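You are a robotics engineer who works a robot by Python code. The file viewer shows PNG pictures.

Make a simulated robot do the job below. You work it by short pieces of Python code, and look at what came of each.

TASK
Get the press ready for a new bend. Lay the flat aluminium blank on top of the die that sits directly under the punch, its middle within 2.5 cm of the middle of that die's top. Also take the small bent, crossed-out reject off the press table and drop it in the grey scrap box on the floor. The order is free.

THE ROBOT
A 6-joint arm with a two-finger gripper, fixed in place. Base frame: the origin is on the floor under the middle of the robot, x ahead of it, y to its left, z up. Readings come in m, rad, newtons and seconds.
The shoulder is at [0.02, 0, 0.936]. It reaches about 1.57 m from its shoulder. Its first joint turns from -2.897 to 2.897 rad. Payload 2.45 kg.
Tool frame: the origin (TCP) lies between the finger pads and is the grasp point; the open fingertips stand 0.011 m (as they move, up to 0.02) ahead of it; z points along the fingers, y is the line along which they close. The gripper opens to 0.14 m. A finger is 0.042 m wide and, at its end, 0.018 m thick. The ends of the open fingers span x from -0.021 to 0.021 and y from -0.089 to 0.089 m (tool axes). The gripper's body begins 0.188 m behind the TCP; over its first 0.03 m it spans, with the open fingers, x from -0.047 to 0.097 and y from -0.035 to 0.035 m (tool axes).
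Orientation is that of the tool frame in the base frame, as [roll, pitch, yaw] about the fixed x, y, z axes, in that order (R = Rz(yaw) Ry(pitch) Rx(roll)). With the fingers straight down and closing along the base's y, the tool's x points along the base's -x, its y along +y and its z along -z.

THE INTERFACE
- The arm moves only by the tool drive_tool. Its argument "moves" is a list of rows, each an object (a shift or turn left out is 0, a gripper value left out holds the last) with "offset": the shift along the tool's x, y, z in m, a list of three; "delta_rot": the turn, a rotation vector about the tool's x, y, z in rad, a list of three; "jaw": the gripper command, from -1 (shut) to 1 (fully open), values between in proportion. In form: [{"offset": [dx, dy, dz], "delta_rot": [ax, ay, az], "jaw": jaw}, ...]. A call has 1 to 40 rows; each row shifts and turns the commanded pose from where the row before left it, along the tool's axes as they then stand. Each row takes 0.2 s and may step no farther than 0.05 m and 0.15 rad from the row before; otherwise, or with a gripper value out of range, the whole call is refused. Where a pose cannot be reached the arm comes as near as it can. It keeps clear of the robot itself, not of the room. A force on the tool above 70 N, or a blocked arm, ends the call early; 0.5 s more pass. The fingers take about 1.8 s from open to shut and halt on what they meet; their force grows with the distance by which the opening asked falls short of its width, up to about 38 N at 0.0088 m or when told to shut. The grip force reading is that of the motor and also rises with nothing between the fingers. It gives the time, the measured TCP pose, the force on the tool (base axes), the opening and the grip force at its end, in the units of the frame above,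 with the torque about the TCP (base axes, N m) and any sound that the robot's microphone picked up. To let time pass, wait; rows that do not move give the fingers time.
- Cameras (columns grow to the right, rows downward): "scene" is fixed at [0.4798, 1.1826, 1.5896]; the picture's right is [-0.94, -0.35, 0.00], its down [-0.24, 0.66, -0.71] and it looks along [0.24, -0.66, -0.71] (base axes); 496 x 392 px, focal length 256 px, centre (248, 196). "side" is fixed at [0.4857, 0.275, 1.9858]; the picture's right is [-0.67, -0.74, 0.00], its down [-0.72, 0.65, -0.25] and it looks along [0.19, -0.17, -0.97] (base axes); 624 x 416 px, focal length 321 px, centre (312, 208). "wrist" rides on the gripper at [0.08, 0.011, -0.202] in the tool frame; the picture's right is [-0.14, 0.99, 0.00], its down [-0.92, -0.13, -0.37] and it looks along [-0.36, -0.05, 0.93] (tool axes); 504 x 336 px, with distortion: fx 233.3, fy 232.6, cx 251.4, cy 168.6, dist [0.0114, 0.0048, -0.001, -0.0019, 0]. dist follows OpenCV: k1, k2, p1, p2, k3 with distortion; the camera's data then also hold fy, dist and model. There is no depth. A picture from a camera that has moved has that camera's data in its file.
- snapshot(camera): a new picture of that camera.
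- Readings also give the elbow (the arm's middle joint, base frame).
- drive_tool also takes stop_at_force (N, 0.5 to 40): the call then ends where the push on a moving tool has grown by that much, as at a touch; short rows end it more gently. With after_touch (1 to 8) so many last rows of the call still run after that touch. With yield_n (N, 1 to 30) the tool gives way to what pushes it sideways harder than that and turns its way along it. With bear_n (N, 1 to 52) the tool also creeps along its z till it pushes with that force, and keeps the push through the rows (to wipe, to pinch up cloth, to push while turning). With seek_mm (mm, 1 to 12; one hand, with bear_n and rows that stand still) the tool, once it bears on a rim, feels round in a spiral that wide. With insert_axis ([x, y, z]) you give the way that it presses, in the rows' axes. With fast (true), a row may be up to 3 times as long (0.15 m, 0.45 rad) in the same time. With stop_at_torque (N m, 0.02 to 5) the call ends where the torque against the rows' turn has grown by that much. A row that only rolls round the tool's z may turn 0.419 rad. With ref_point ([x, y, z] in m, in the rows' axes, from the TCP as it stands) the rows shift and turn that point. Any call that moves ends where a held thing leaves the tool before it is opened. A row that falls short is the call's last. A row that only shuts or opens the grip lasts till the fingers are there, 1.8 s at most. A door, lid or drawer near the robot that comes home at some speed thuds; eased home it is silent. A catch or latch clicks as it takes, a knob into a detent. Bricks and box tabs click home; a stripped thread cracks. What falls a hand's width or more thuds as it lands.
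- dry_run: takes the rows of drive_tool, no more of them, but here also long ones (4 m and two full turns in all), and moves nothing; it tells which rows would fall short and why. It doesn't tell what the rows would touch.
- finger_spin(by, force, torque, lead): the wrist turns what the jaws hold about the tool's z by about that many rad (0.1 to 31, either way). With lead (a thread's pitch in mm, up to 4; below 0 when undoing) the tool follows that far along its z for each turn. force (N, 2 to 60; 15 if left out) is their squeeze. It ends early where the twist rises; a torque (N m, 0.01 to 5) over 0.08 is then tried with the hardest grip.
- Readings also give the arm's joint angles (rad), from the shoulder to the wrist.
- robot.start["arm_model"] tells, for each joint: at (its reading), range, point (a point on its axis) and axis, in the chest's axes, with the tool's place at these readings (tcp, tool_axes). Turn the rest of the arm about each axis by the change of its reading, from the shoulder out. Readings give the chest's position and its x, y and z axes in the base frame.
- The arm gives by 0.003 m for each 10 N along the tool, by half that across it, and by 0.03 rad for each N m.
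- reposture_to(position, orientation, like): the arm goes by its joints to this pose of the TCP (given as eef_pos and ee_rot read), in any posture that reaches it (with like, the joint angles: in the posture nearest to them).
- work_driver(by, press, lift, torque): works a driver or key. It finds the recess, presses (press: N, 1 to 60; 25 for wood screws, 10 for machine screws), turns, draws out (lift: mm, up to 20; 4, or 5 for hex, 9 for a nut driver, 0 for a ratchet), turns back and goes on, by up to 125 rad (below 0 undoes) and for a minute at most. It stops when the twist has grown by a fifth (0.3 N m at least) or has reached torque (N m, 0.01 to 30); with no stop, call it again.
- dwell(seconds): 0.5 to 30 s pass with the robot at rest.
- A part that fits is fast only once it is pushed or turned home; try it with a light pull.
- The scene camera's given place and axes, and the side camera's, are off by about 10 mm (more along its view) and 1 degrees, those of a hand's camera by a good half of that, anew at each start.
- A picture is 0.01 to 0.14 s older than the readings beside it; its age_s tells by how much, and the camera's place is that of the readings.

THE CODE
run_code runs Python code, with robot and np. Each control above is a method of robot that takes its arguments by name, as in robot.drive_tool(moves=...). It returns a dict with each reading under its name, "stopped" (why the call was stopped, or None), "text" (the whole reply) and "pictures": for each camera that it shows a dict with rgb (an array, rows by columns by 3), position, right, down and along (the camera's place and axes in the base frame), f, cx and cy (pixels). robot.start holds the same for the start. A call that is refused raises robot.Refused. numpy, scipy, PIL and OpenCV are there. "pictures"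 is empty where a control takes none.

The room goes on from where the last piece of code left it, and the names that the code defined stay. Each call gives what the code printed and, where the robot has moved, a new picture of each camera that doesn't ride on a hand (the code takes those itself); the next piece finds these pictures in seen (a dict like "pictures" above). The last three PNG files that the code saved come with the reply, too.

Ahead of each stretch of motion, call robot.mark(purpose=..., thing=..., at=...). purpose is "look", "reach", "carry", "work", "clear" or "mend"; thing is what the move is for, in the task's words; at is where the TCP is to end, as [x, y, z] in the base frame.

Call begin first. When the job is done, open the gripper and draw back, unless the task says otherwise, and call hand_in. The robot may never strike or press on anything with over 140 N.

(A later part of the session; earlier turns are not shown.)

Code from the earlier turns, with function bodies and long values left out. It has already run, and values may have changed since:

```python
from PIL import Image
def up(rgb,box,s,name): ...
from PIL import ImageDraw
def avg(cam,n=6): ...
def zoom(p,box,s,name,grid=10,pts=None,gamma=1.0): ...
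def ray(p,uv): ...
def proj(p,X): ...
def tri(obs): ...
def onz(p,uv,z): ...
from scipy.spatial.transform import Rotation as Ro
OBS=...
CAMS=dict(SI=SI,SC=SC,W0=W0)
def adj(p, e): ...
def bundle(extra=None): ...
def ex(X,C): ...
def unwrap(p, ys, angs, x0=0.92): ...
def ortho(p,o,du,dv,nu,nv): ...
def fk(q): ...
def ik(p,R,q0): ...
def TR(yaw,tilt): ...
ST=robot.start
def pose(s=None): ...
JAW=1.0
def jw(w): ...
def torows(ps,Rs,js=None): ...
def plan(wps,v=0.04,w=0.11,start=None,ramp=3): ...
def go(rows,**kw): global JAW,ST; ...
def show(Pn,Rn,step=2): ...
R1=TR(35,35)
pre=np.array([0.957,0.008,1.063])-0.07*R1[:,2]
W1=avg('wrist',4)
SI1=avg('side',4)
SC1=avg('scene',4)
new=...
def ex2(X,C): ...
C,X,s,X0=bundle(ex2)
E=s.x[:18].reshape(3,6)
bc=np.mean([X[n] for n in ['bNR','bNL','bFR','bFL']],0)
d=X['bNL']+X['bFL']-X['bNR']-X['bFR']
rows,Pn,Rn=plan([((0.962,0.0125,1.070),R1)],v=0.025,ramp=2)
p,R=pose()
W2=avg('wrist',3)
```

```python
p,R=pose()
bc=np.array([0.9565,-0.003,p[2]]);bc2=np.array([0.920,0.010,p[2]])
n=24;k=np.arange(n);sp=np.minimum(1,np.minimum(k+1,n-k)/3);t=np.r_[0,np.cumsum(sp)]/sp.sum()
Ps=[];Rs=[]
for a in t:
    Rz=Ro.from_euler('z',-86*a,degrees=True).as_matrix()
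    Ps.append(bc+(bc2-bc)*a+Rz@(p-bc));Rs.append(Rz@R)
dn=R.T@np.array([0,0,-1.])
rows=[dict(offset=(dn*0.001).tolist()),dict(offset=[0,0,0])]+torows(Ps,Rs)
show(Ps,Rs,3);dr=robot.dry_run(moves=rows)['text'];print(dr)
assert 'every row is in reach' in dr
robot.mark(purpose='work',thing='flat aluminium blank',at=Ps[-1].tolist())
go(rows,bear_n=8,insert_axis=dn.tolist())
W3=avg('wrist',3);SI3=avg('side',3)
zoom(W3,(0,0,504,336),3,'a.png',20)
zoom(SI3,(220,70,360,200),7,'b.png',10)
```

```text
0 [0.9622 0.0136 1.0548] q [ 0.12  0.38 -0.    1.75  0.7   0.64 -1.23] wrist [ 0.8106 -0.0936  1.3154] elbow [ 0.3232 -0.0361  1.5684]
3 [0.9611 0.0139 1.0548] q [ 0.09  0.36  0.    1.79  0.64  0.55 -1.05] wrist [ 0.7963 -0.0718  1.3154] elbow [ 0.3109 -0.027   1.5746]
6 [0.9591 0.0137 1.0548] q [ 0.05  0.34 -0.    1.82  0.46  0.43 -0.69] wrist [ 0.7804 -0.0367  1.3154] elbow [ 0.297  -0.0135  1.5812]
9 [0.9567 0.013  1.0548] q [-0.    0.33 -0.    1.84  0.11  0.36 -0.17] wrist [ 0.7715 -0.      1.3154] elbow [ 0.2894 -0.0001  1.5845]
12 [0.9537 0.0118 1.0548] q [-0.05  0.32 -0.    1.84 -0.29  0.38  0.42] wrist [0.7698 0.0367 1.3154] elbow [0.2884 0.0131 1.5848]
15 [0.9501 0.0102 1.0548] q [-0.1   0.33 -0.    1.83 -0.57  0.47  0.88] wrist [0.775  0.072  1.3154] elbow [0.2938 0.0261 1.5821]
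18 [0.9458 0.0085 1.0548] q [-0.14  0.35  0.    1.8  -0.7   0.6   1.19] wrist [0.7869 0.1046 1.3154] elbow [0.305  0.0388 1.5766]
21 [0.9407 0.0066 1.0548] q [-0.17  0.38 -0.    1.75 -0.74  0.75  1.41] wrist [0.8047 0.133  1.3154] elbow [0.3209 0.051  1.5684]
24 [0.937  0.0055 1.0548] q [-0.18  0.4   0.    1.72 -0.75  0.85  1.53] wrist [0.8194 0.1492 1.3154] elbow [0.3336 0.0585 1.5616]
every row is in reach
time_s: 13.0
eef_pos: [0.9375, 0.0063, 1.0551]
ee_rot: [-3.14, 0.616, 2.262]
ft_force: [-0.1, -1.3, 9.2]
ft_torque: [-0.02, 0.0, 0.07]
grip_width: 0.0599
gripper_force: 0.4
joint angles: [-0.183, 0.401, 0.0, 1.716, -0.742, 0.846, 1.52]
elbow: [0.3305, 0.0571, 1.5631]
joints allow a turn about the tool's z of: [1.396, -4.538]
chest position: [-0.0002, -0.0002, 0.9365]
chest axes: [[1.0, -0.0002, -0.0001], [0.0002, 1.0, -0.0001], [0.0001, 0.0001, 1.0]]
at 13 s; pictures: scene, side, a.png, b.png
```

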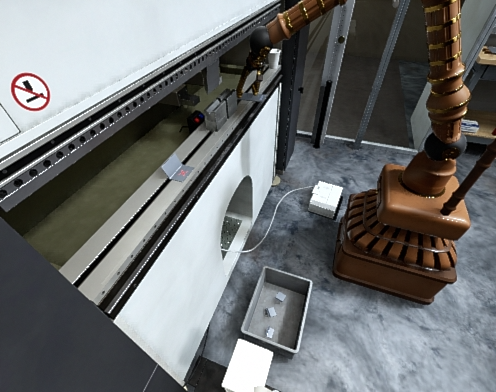

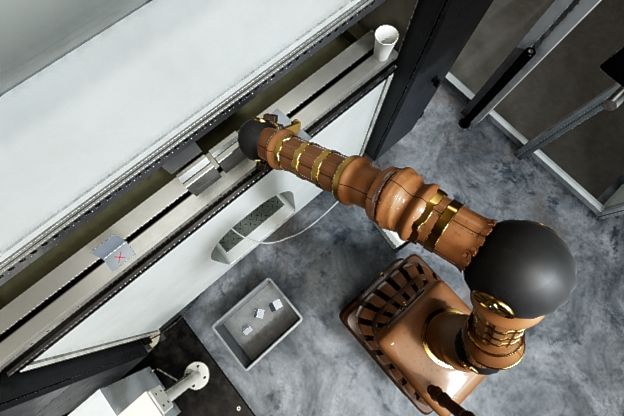

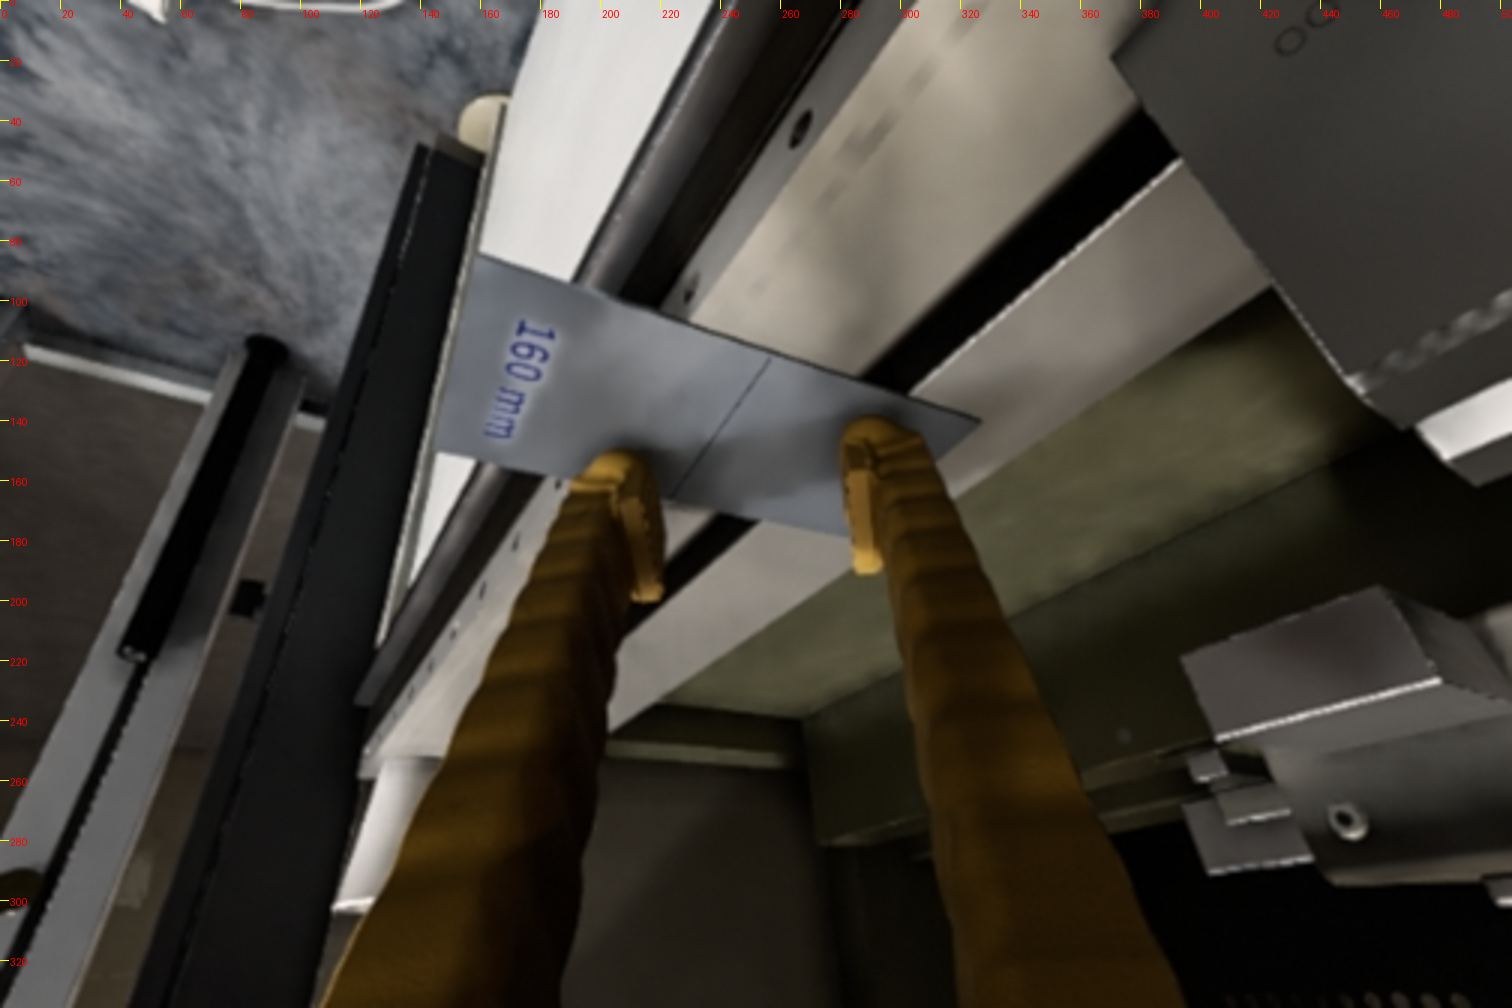

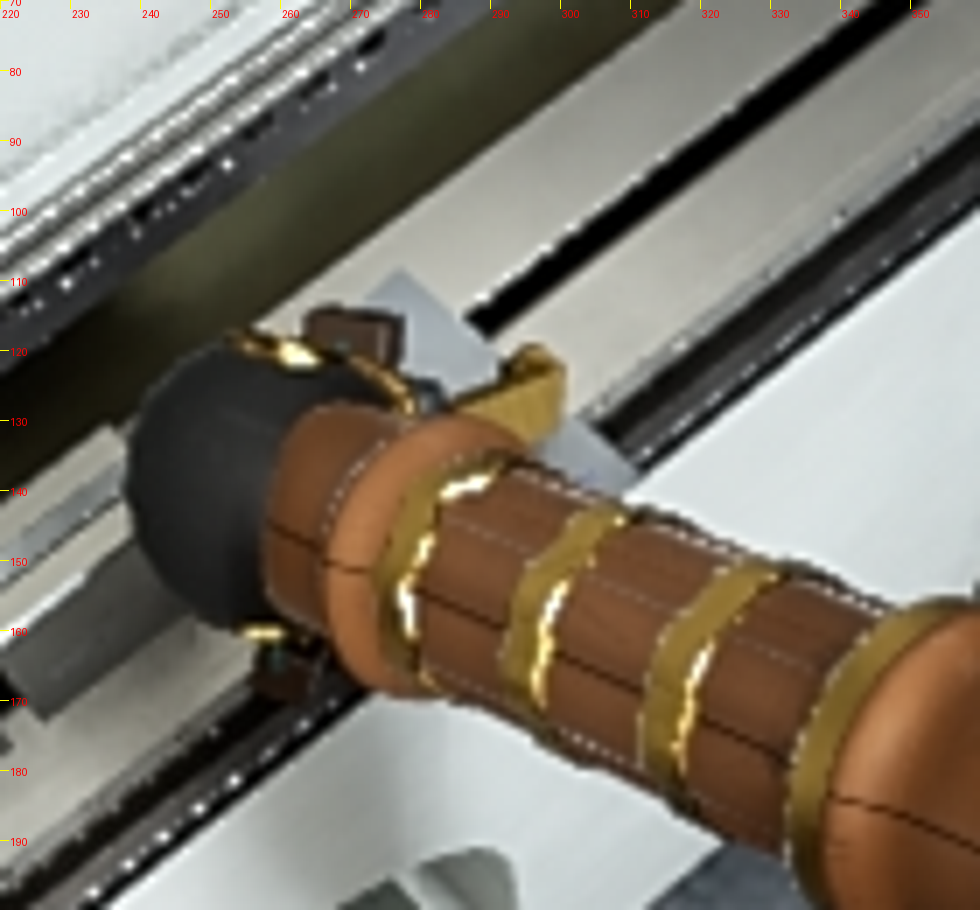

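```python
w3=adj(W3,E[2])
cs=[onz(w3,(u/3,v/3),1.033) for u,v in [(478,254),(437,452),(981,423),(771,357),(672,498)]]
print(np.array(cs)); print(onz(C['SI'],(277,108.3),1.033))
print('edge',[onz(w3,(u/3,v/3),1.031) for u,v in [(690,318),(897,2),(420,700)]])
print('d2',onz(w3,(1112/3,58/3),1.031),X['d2bNR'],'g1',proj(w3,X['g1TR'])*3,proj(w3,X['g1TL'])*3)
d=cs[2]-cs[0];print(np.degrees(np.arctan2(d[1],d[0])),np.linalg.norm(d),(cs[1]+cs[2])/2)
```

```text
[[ 0.8386  0.0381  1.033 ]
 [ 0.8476 -0.0437  1.033 ]
 [ 0.9981  0.0528  1.033 ]
 [ 0.9186  0.044   1.033 ]
 [ 0.9269 -0.0336  1.033 ]]
[ 1.0061 -0.028   1.033 ]
edge [array([0.8923, 0.0438, 1.031 ]), array([0.8896, 0.129 , 1.031 ]), array([ 0.8946, -0.2982,  1.031 ])]
d2 [0.934  0.1444 1.031 ] [0.9341 0.1411 1.0324] g1 [1197.0502  747.5175] [1413.6492  688.7627]
5.2604554646701045 0.1602158769549001 [0.9228 0.0045 1.033 ]
at 13 s; pictures: none, as the robot has not moved
```

```python
p,R=pose()
Rg=TR(4,25)
robot.mark(purpose='reach',thing='flat aluminium blank',at=[0.855,-0.002,1.033])
rows,Pn,Rn=plan([(p+[0,0,0.012],R,JAW),(p+[-0.008,0,0.024],TR(-46,35),jw(0.07)),((0.852,-0.002,1.070),Rg,jw(0.108))],v=0.012,w=0.085,start=(p-[0,0,0.002],R),ramp=2)
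show(Pn,Rn,2)
go(rows)
W4=avg('wrist',3)
zoom(W4,(0,0,504,336),3,'a.png',20)
```

```text
0 [0.9375 0.0063 1.0531] q [-0.18  0.41 -0.    1.72 -0.74  0.84  1.52] wrist [0.82   0.1491 1.3143] elbow [0.3345 0.0586 1.5611]
2 [0.9375 0.0063 1.0651] q [-0.18  0.4  -0.    1.7  -0.73  0.86  1.51] wrist [0.82   0.1491 1.3263] elbow [0.3299 0.0577 1.5635]
4 [0.9254 0.0063 1.0791] q [-0.17  0.35 -0.    1.75 -0.71  0.78  1.38] wrist [0.7933 0.1323 1.3419] elbow [0.3012 0.0481 1.5777]
6 [0.9115 0.0058 1.079 ] q [-0.15  0.31  0.    1.8  -0.65  0.69  1.2 ] wrist [0.767  0.1095 1.345 ] elbow [0.2768 0.0376 1.5886]
8 [0.8973 0.0046 1.0784] q [-0.11  0.28  0.    1.85 -0.55  0.61  0.97] wrist [0.7453 0.0828 1.3488] elbow [0.2553 0.0268 1.5971]
10 [0.8827 0.003  1.0769] q [-0.07  0.25  0.    1.88 -0.38  0.55  0.65] wrist [0.729  0.053  1.3531] elbow [0.2382 0.0162 1.6033]
12 [0.8677 0.0007 1.0742] q [-0.03  0.23  0.    1.9  -0.15  0.54  0.26] wrist [0.7193 0.0211 1.357 ] elbow [0.2272 0.0061 1.607 ]
14 [ 0.8547 -0.0015  1.0708] q [ 0.01  0.23  0.    1.9   0.03  0.57 -0.07] wrist [ 0.7169 -0.0061  1.3596] elbow [ 0.2239 -0.0019  1.6081]
15 [ 0.852 -0.002  1.07 ] q [ 0.02  0.23 -0.    1.9   0.07  0.58 -0.13] wrist [ 0.7171 -0.0115  1.36  ] elbow [ 0.2239 -0.0035  1.6081]
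time_s: 16.3
eef_pos: [0.852, -0.003, 1.0702]
ee_rot: [3.141, 0.434, -3.072]
ft_force: [-0.8, -0.5, 0.1]
ft_torque: [0.01, 0.0, 0.02]
grip_width: 0.1073
gripper_force: 0.1
joint angles: [0.016, 0.227, 0.0, 1.894, 0.063, 0.59, -0.129]
elbow: [0.2242, -0.0018, 1.6104]
joints allow a turn about the tool's z of: [3.142, -2.793]
chest position: [-0.0002, -0.0002, 0.9365]
chest axes: [[1.0, -0.0002, -0.0001], [0.0002, 1.0, 0.0], [0.0001, 0.0, 1.0]]
at 16 s; pictures: scene, side, a.png
```

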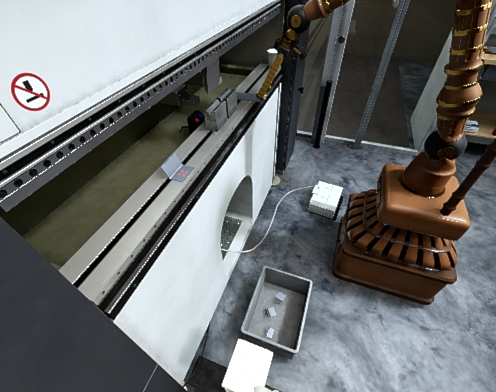

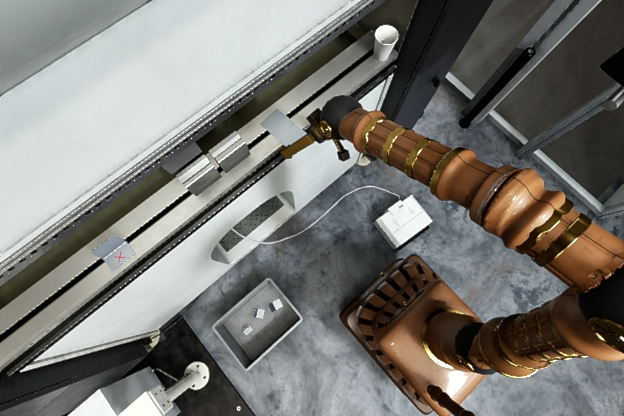

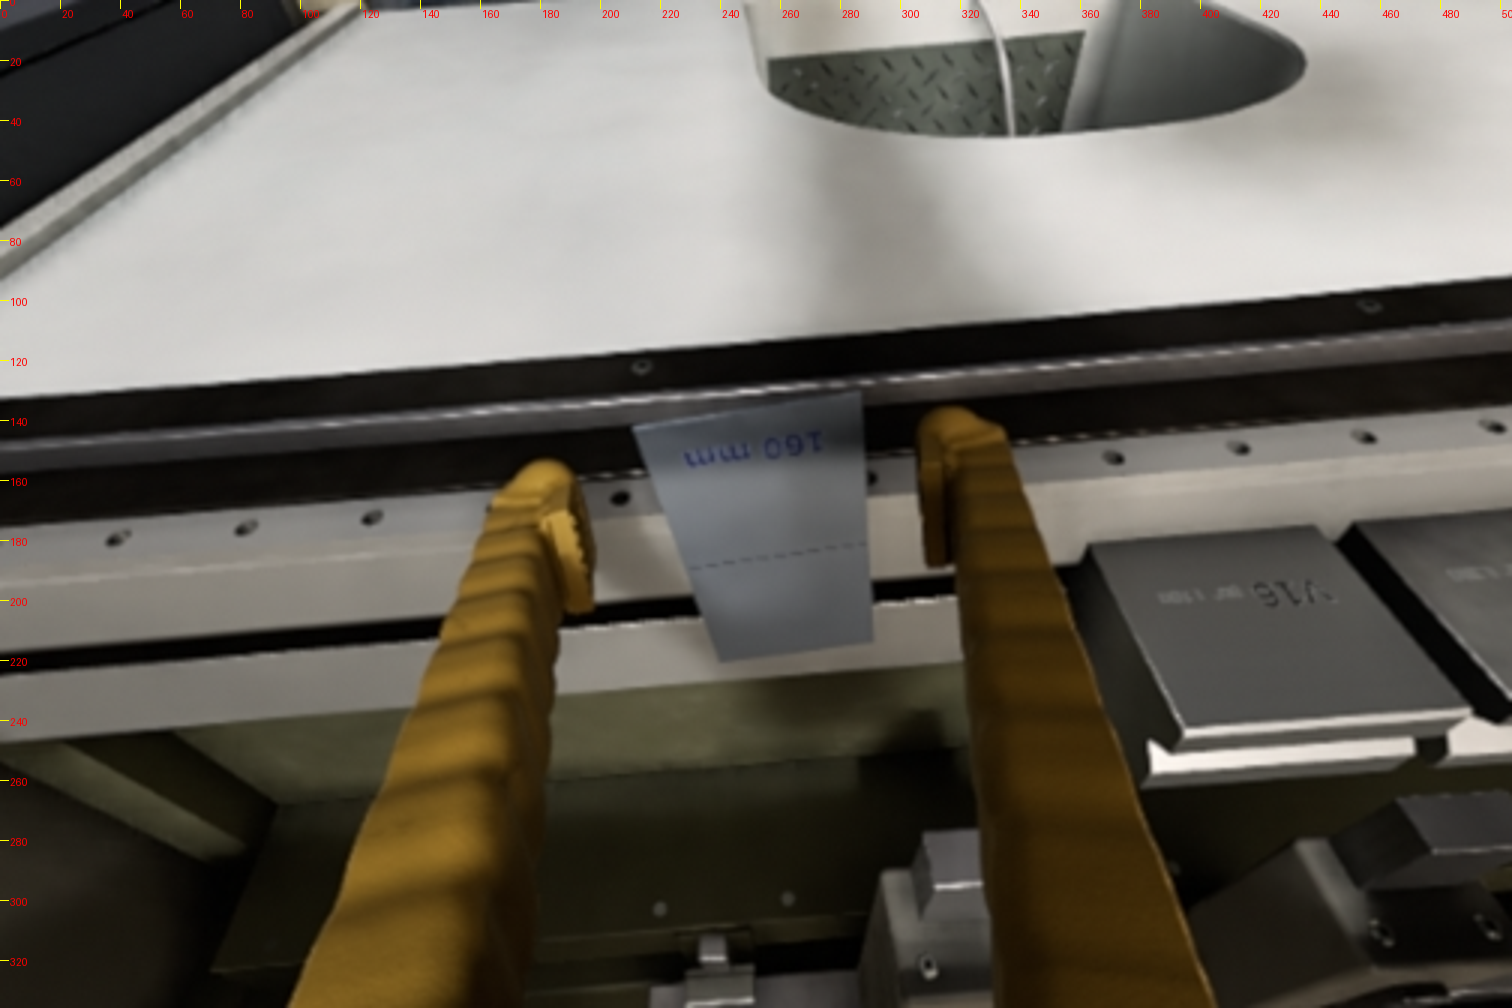

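```python
w4=adj(W4,E[2])
cs=np.array([onz(w4,(u/3,v/3),1.033) for u,v in [(862,391),(632,427),(873,641),(721,662)]])
print(cs,cs.mean(0));d=cs[2]+cs[3]-cs[0]-cs[1];print(np.degrees(np.arctan2(d[1],d[0])),np.linalg.norm(d)/2,np.linalg.norm(cs[0]-cs[1]))
print('edge',[onz(w4,(u/3,v/3),1.031) for u,v in [(620,517),(900,492),(100,573)]])
print('tri',tri([(w4,np.array((862,391))/3),(w3,np.array((478,254))/3)]),tri([(w4,np.array((632,427))/3),(w3,np.array((437,452))/3)]))
p,R=pose()
# the pad planes as seen by the wrist camera, in tool x-z
ims=[ortho(w4,p+R@np.array([-0.04,sg*0.0537,-0.05]),R[:,0]*0.0002,R[:,2]*0.0002,400,400) for sg in (-1,1)]
p0,R0=pose(robot.start)
ims+=[ortho(C['W0'],p0+R0@np.array([-0.04,sg*0.07,-0.05]),R0[:,0]*0.0002,R0[:,2]*0.0002,400,400) for sg in (-1,)]
im=Image.fromarray(np.hstack(ims));dd=ImageDraw.Draw(im)
for i in range(3): dd.ellipse([i*400+197,247,i*400+203,253],outline='red')
im.save('a.png')
```

```text
[[ 0.8375  0.0357  1.033 ]
 [ 0.8453 -0.0444  1.033 ]
 [ 0.9965  0.0499  1.033 ]
 [ 1.0052 -0.0281  1.033 ]] [0.9211 0.0033 1.033 ]
5.456820841574609 0.16020212588293933 0.08041154454706541
edge [array([ 0.8926, -0.0581,  1.031 ]), array([0.8909, 0.0541, 1.031 ]), array([ 0.9018, -0.2701,  1.031 ])]
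tri (array([0.8389, 0.0362, 1.0309]), [array([ 0.1, -0.2]), array([0.2, 0.3])]) (array([ 0.8473, -0.045 ,  1.0315]), [array([-0.2,  0.6]), array([-0.3, -0.6])])
at 16 s; pictures: a.png
```

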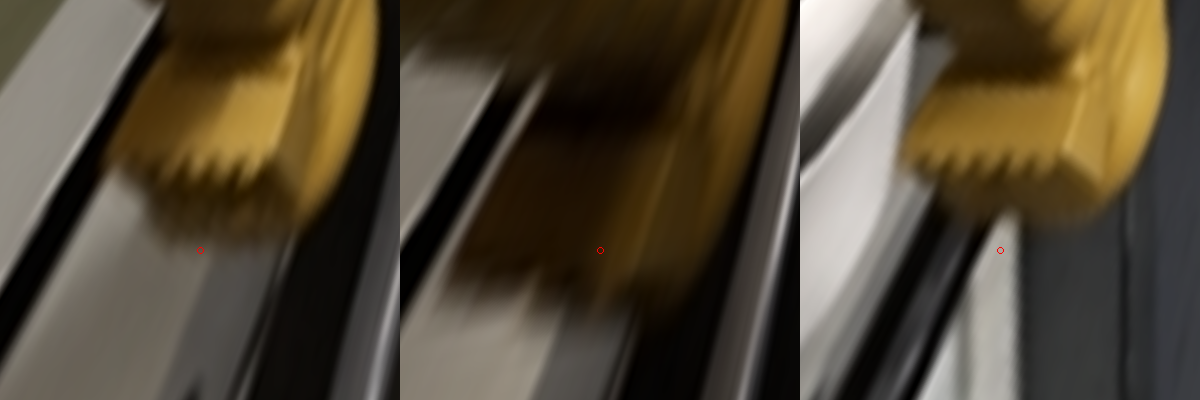

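```python
Rg=TR(5.5,14)
robot.mark(purpose='reach',thing='flat aluminium blank',at=[0.8564,-0.003,1.030])
rows,Pn,Rn=plan([((0.8564,-0.0035,1.030),Rg,jw(0.098))],v=0.006,w=0.05,ramp=1)
go(rows,stop_at_force=6)
assert not ST['stopped']
go([dict(jaw=jw(0.066))])
W5=avg('wrist',3);ST5=ST
zoom(W5,(120,80,400,280),5,'a.png',20)
```

```text
time_s: 18.7
eef_pos: [0.8562, -0.0038, 1.0295]
ee_rot: [-3.141, 0.249, -3.055]
ft_force: [1.1, -0.4, -0.6]
ft_torque: [0.0, 0.0, 0.01]
grip_width: 0.0971
gripper_force: 0.0
joint angles: [0.014, 0.316, 0.0, 1.806, 0.035, 0.771, -0.124]
elbow: [0.2832, -0.0025, 1.5863]
joints allow a turn about the tool's z of: [3.142, -2.793]
chest position: [-0.0002, -0.0002, 0.9365]
chest axes: [[1.0, -0.0002, -0.0001], [0.0002, 1.0, 0.0], [0.0001, 0.0, 1.0]]
time_s: 19.6
eef_pos: [0.8556, -0.005, 1.0303]
ee_rot: [-3.14, 0.249, -3.055]
ft_force: [0.2, -1.0, 0.9]
mean force: [-0.44, 0.21, 0.38]
ft_torque: [-0.11, -0.02, -0.03]
grip_width: 0.0808
gripper_force: 37.8
joint angles: [0.012, 0.316, 0.0, 1.806, 0.033, 0.771, -0.122]
elbow: [0.285, -0.006, 1.5862]
joints allow a turn about the tool's z of: [3.142, -2.793]
chest position: [-0.0002, -0.0002, 0.9365]
chest axes: [[1.0, -0.0002, -0.0001], [0.0002, 1.0, 0.0], [0.0001, 0.0, 1.0]]
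at 20 s; pictures: scene, side, a.png
```

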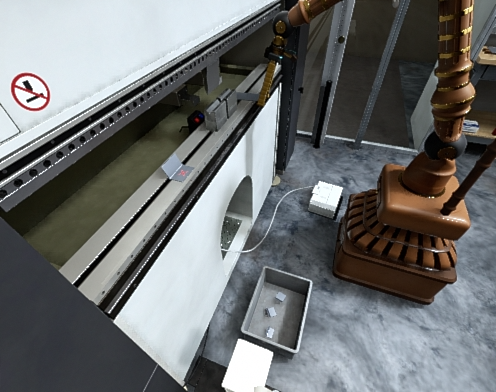

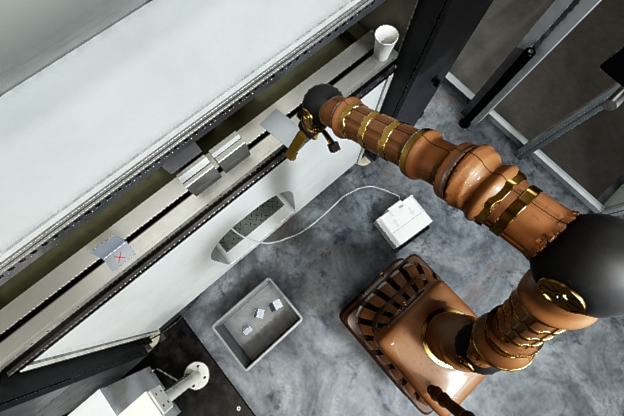

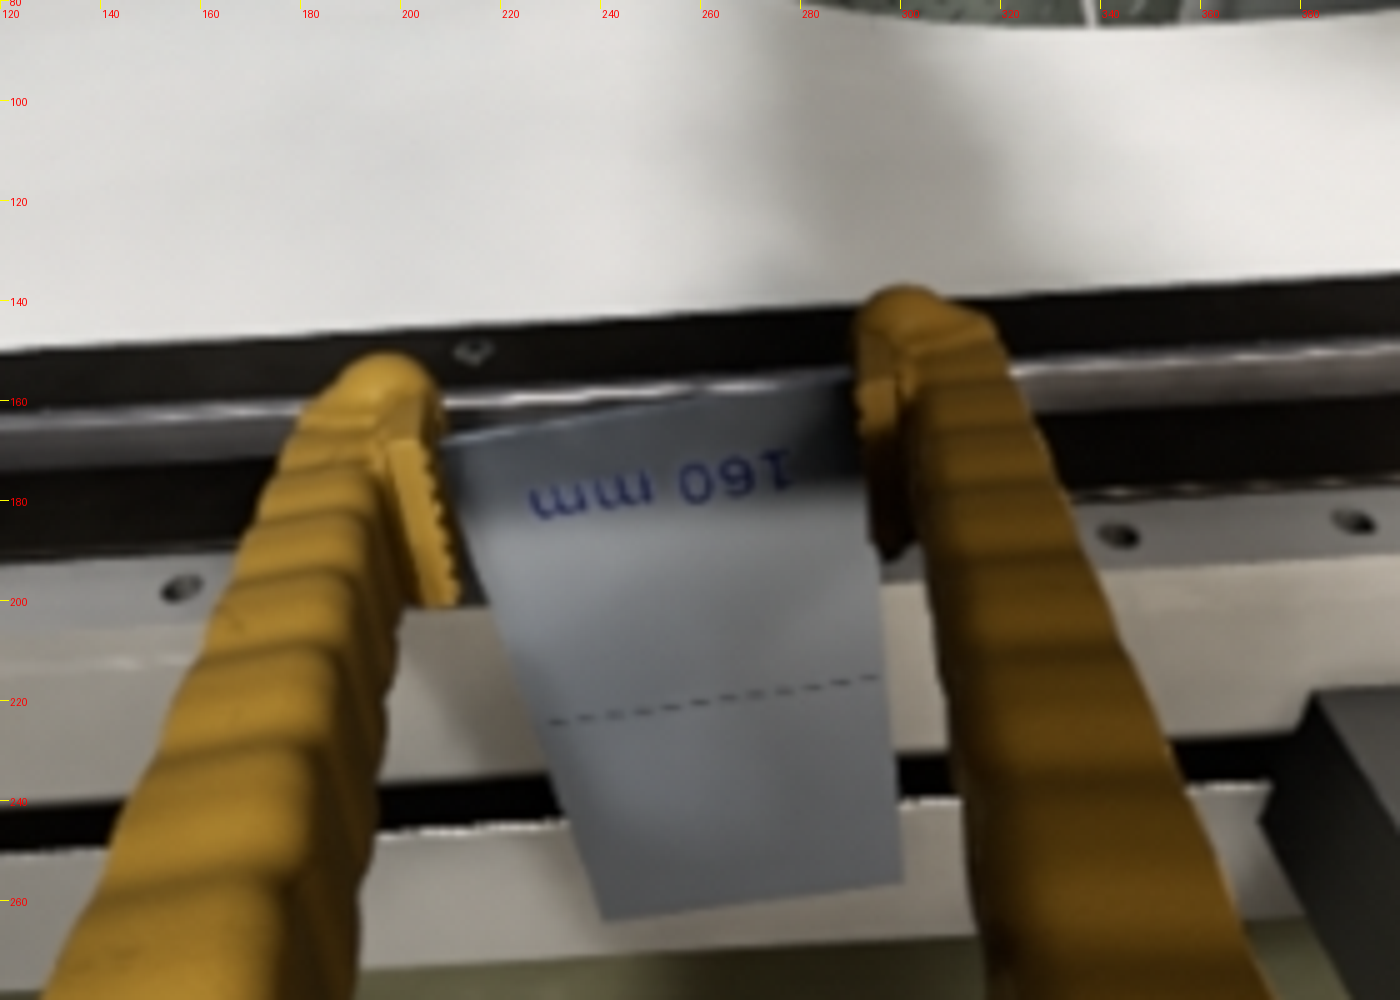

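```python
robot.mark(purpose='carry',thing='flat aluminium blank',at=[0.891,0.305,1.12])
p,R=pose()
rows,Pn,Rn=plan([(p+[0,0,0.018],R)],v=0.006,ramp=1)
go(rows)
W6=avg('wrist',3);ST6=ST
zoom(W6,(120,80,400,280),5,'a.png',20)
SC6=avg('scene',3);zoom(SC6,(200,50,300,130),10,'b.png',10)
```

```text
time_s: 21.0
eef_pos: [0.8568, -0.004, 1.0468]
ee_rot: [-3.141, 0.249, -3.055]
ft_force: [-0.1, 0.5, -0.9]
ft_torque: [-0.03, -0.01, 0.01]
grip_width: 0.08
gripper_force: 0.0
joint angles: [0.014, 0.305, 0.0, 1.785, 0.033, 0.803, -0.122]
elbow: [0.2734, -0.0019, 1.5905]
joints allow a turn about the tool's z of: [3.142, -2.793]
chest position: [-0.0002, -0.0002, 0.9365]
chest axes: [[1.0, -0.0002, -0.0001], [0.0002, 1.0, 0.0], [0.0001, 0.0, 1.0]]
at 21 s; pictures: scene, side, a.png, b.png
```

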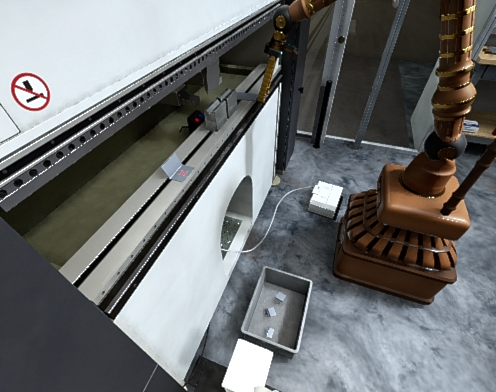

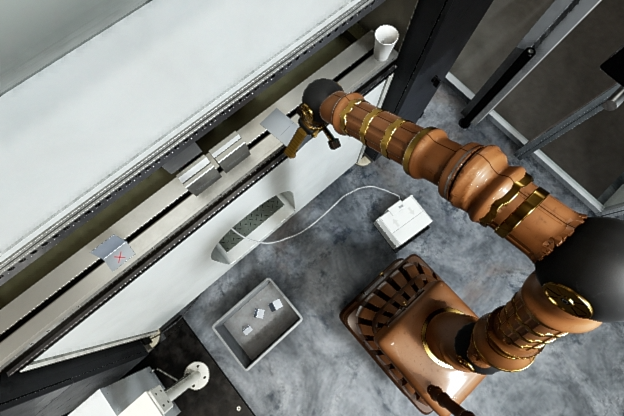

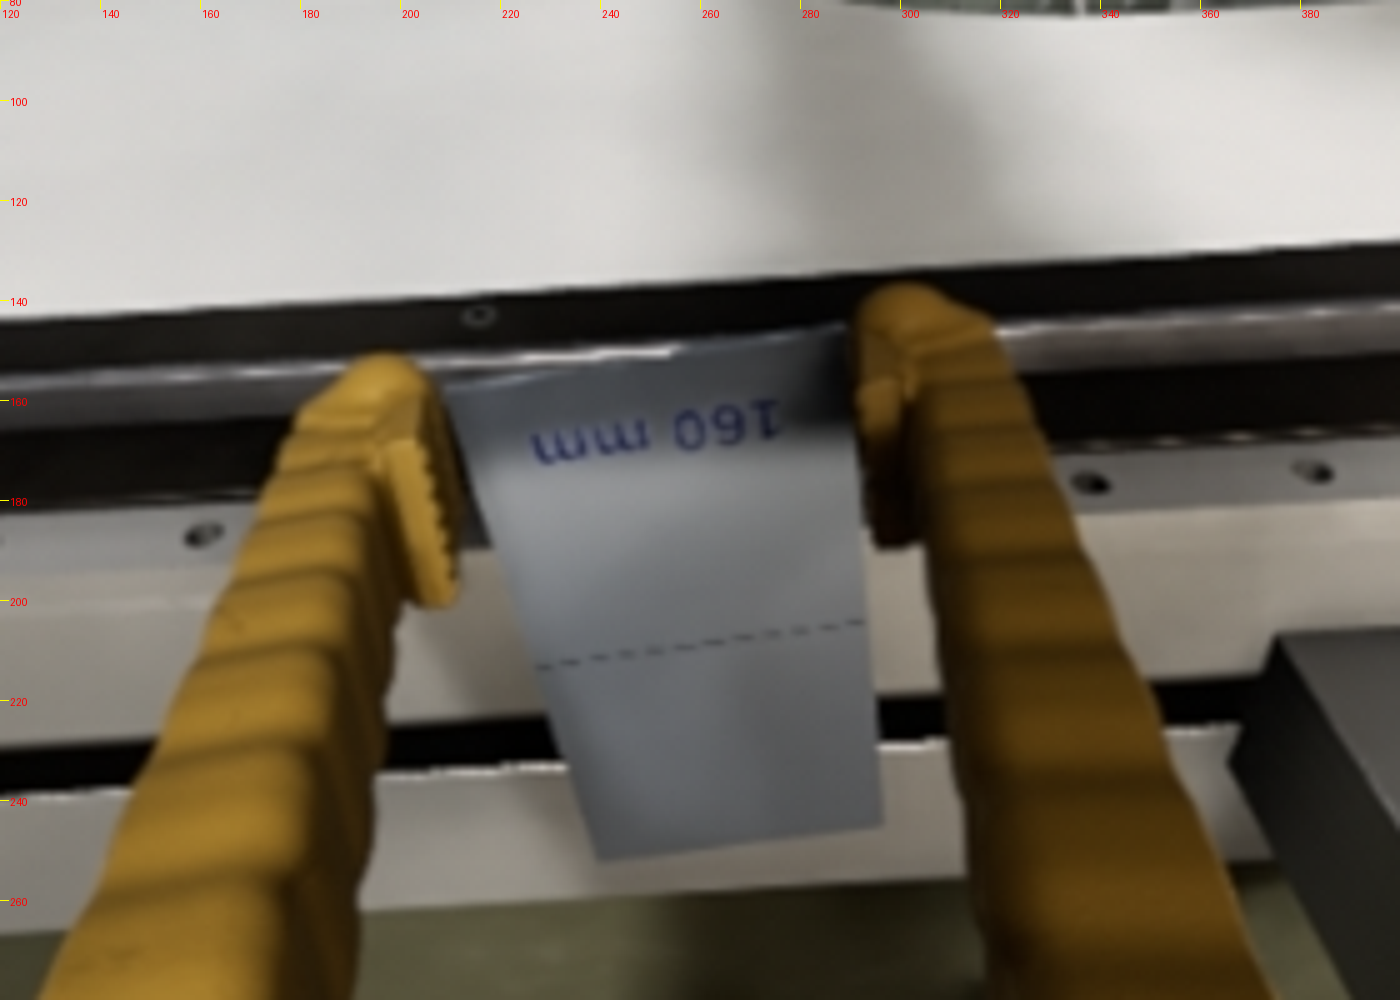

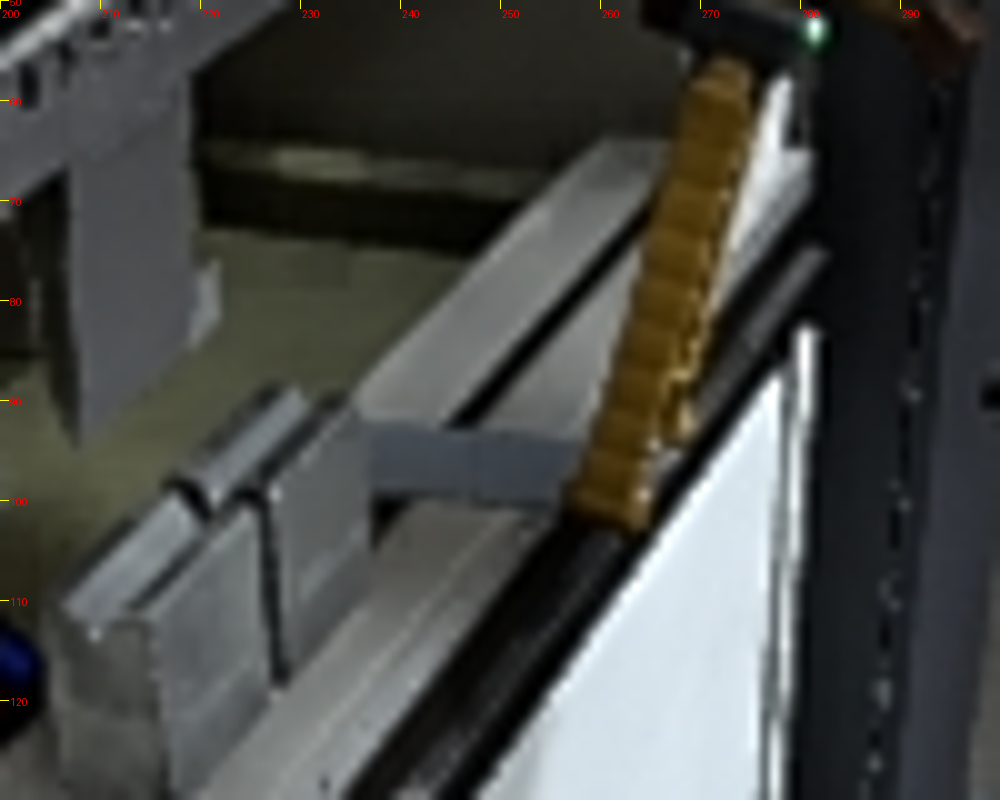

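```python
print(rows,JAW)
s=robot.snapshot(camera='wrist');print({k:v for k,v in s.items() if k!='pictures'})
w5=adj(W5,E[2]);w6=adj(W6,E[2])
f=lambda u,v:(120+u/5,80+v/5)
print(np.array([onz(w5,f(*uv),1.032) for uv in [(440,445),(855,368),(604,922),(904,882)]]))
print(np.array([onz(w6,f(*uv),1.032) for uv in [(447,393),(846,323),(597,862),(883,825)]]))
W7=avg('wrist',4)
zoom(W7,(170,120,330,220),8,'a.png',10,gamma=0.6)
zoom(W5,(170,120,330,220),8,'b.png',10,gamma=0.6)
```

```text
[{'offset': [-0.0005544785774077598, -3.472952515332495e-06, -0.0021806057520324658], 'delta_rot': [0.0, 0.0, 0.0]}, {'offset': [-0.001108957154815465, -6.945905030664647e-06, -0.0043612115040647164], 'delta_rot': [0.0, 0.0, 0.0]}, {'offset': [-0.001108957154815465, -6.945905030664647e-06, -0.0043612115040647164], 'delta_rot': [0.0, 0.0, 0.0]}, {'offset': [-0.001108957154815465, -6.945905030664647e-06, -0.0043612115040647164], 'delta_rot': [0.0, 0.0, 0.0]}, {'offset': [-0.0005544785774077598, -3.472952515332495e-06, -0.0021806057520324658], 'delta_rot': [0.0, 0.0, 0.0]}] -0.05714285714285716
{'stopped': None, 'text': 'taken', 'taken': ''}
[[ 0.8507 -0.0456  1.032 ]
 [ 0.8383  0.0318  1.032 ]
 [ 1.0118 -0.0262  1.032 ]
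 [ 1.0004  0.0537  1.032 ]]
[[ 0.8515 -0.0448  1.032 ]
 [ 0.8403  0.0344  1.032 ]
 [ 1.0107 -0.0268  1.032 ]
 [ 1.0009  0.0526  1.032 ]]
at 21 s; pictures: a.png, b.png
```

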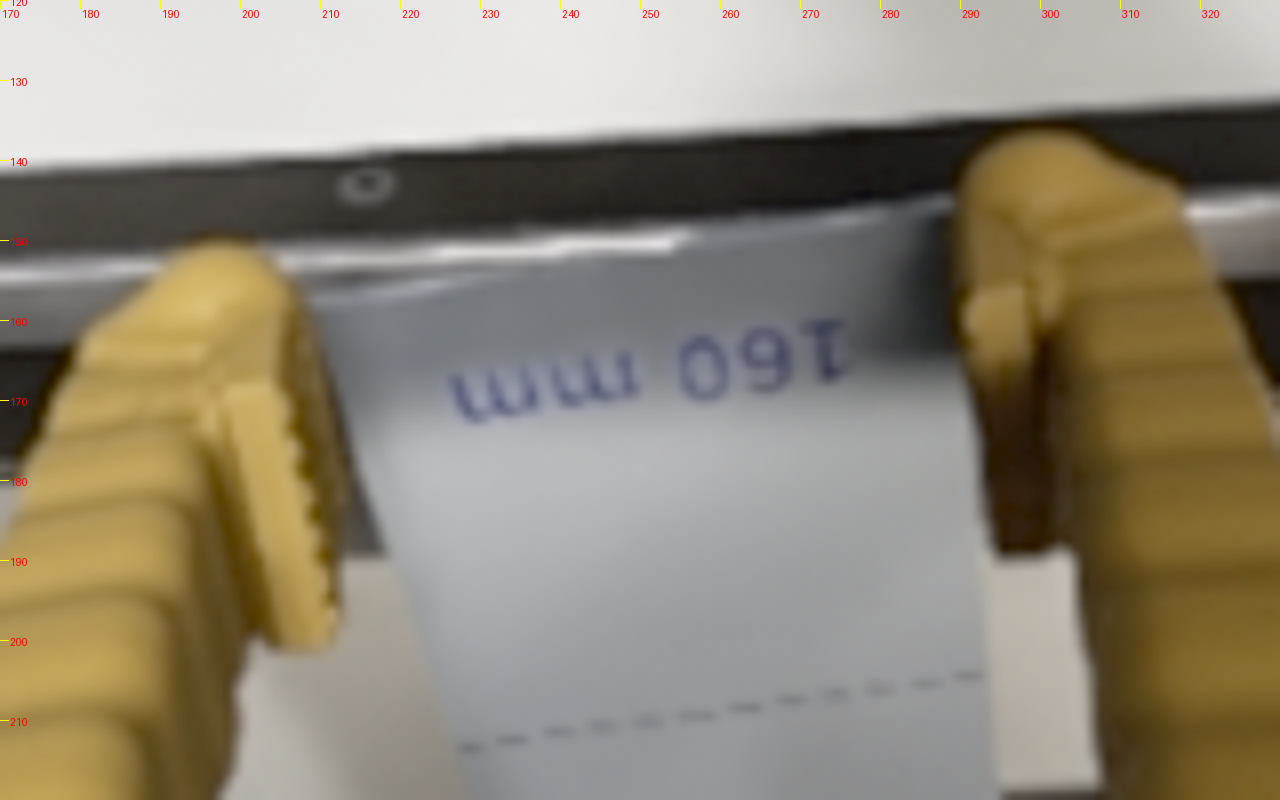

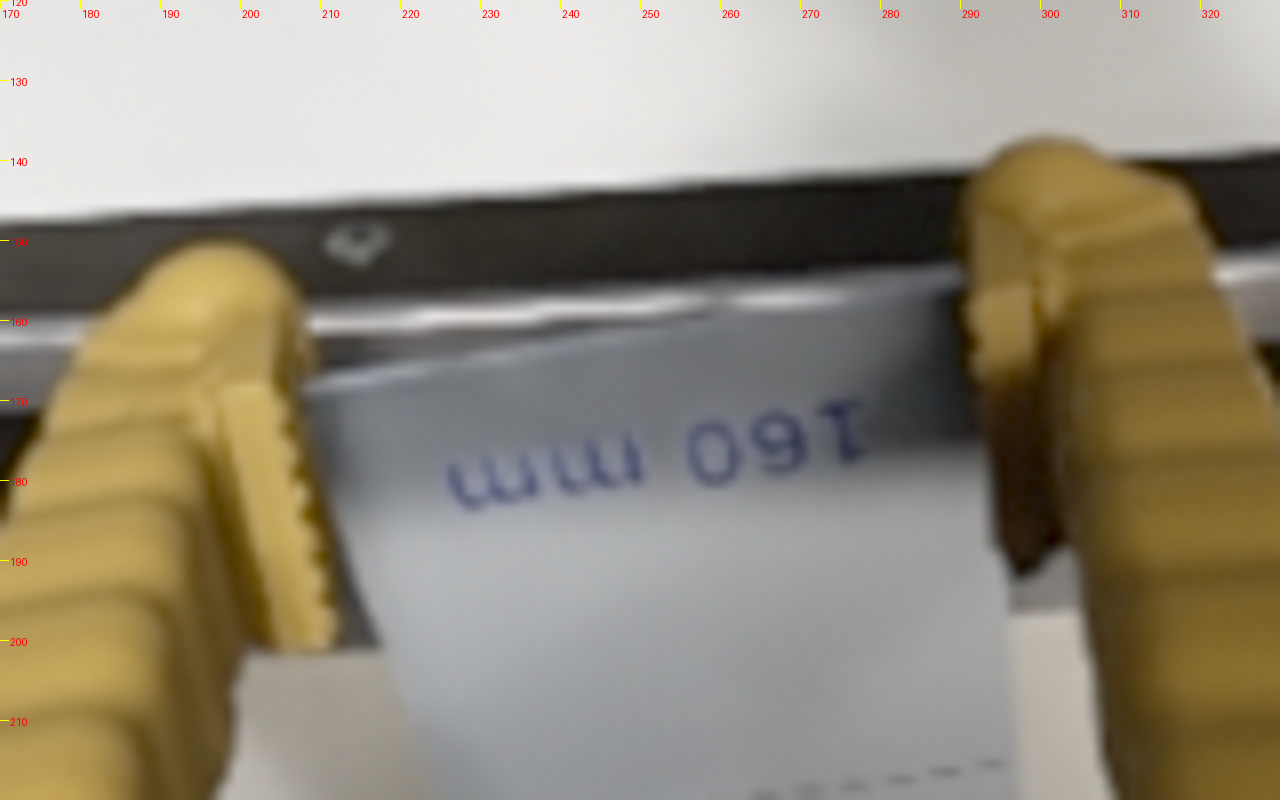

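```python
robot.mark(purpose='mend',thing='flat aluminium blank',at=[0.859,-0.0035,1.028])
p,R=pose()
go([dict(jaw=jw(0.094))])
Rg=TR(6.3,13)
rows,Pn,Rn=plan([((0.859,-0.0035,1.028),Rg)],v=0.005,w=0.05,ramp=1)
for r in rows: r['jaw']=jw(0.094)
go(rows,stop_at_force=5)
assert not ST['stopped']
W8=avg('wrist',2)
go([dict(jaw=-1),dict(jaw=-1),dict(jaw=-1)])
W9=avg('wrist',2);ST9=ST
zoom(W8,(120,80,400,280),5,'a.png',20)
zoom(W9,(120,80,400,280),5,'b.png',20)
```

```text
time_s: 22.3
eef_pos: [0.8569, -0.004, 1.0463]
ee_rot: [-3.141, 0.249, -3.055]
ft_force: [-0.4, 0.1, 0.6]
mean force: [0.13, -0.15, 0.45]
ft_torque: [0.01, -0.02, -0.01]
grip_width: 0.0933
gripper_force: 0.0
joint angles: [0.014, 0.305, 0.0, 1.785, 0.033, 0.803, -0.122]
elbow: [0.2742, -0.0049, 1.59]
joints allow a turn about the tool's z of: [3.142, -2.793]
chest position: [-0.0002, -0.0002, 0.9365]
chest axes: [[1.0, -0.0002, -0.0001], [0.0002, 1.0, 0.0], [0.0001, 0.0, 1.0]]
time_s: 23.8
eef_pos: [0.8584, -0.0041, 1.0277]
ee_rot: [3.14, 0.223, -3.025]
ft_force: [0.2, 0.2, -0.7]
ft_torque: [-0.04, 0.01, 0.0]
grip_width: 0.0933
gripper_force: 0.1
joint angles: [0.014, 0.33, 0.0, 1.78, 0.04, 0.812, -0.154]
elbow: [0.2937, -0.0026, 1.5828]
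joints allow a turn about the tool's z of: [3.142, -2.793]
chest position: [-0.0002, -0.0002, 0.9365]
chest axes: [[1.0, -0.0002, -0.0001], [0.0002, 1.0, 0.0], [0.0001, 0.0, 1.0]]
time_s: 25.3
eef_pos: [0.8573, -0.0036, 1.0288]
ee_rot: [3.14, 0.221, -3.025]
ft_force: [0.2, -0.1, -0.1]
mean force: [0.0, -0.09, -0.14]
ft_torque: [-0.01, 0.01, -0.03]
grip_width: 0.0813
gripper_force: 35.9
joint angles: [0.014, 0.33, 0.0, 1.782, 0.04, 0.812, -0.154]
elbow: [0.2937, -0.0026, 1.5828]
joints allow a turn about the tool's z of: [3.142, -2.793]
chest position: [-0.0002, -0.0002, 0.9365]
chest axes: [[1.0, -0.0002, -0.0001], [0.0002, 1.0, 0.0], [0.0001, 0.0, 1.0]]
at 25 s; pictures: scene, side, a.png, b.png
```

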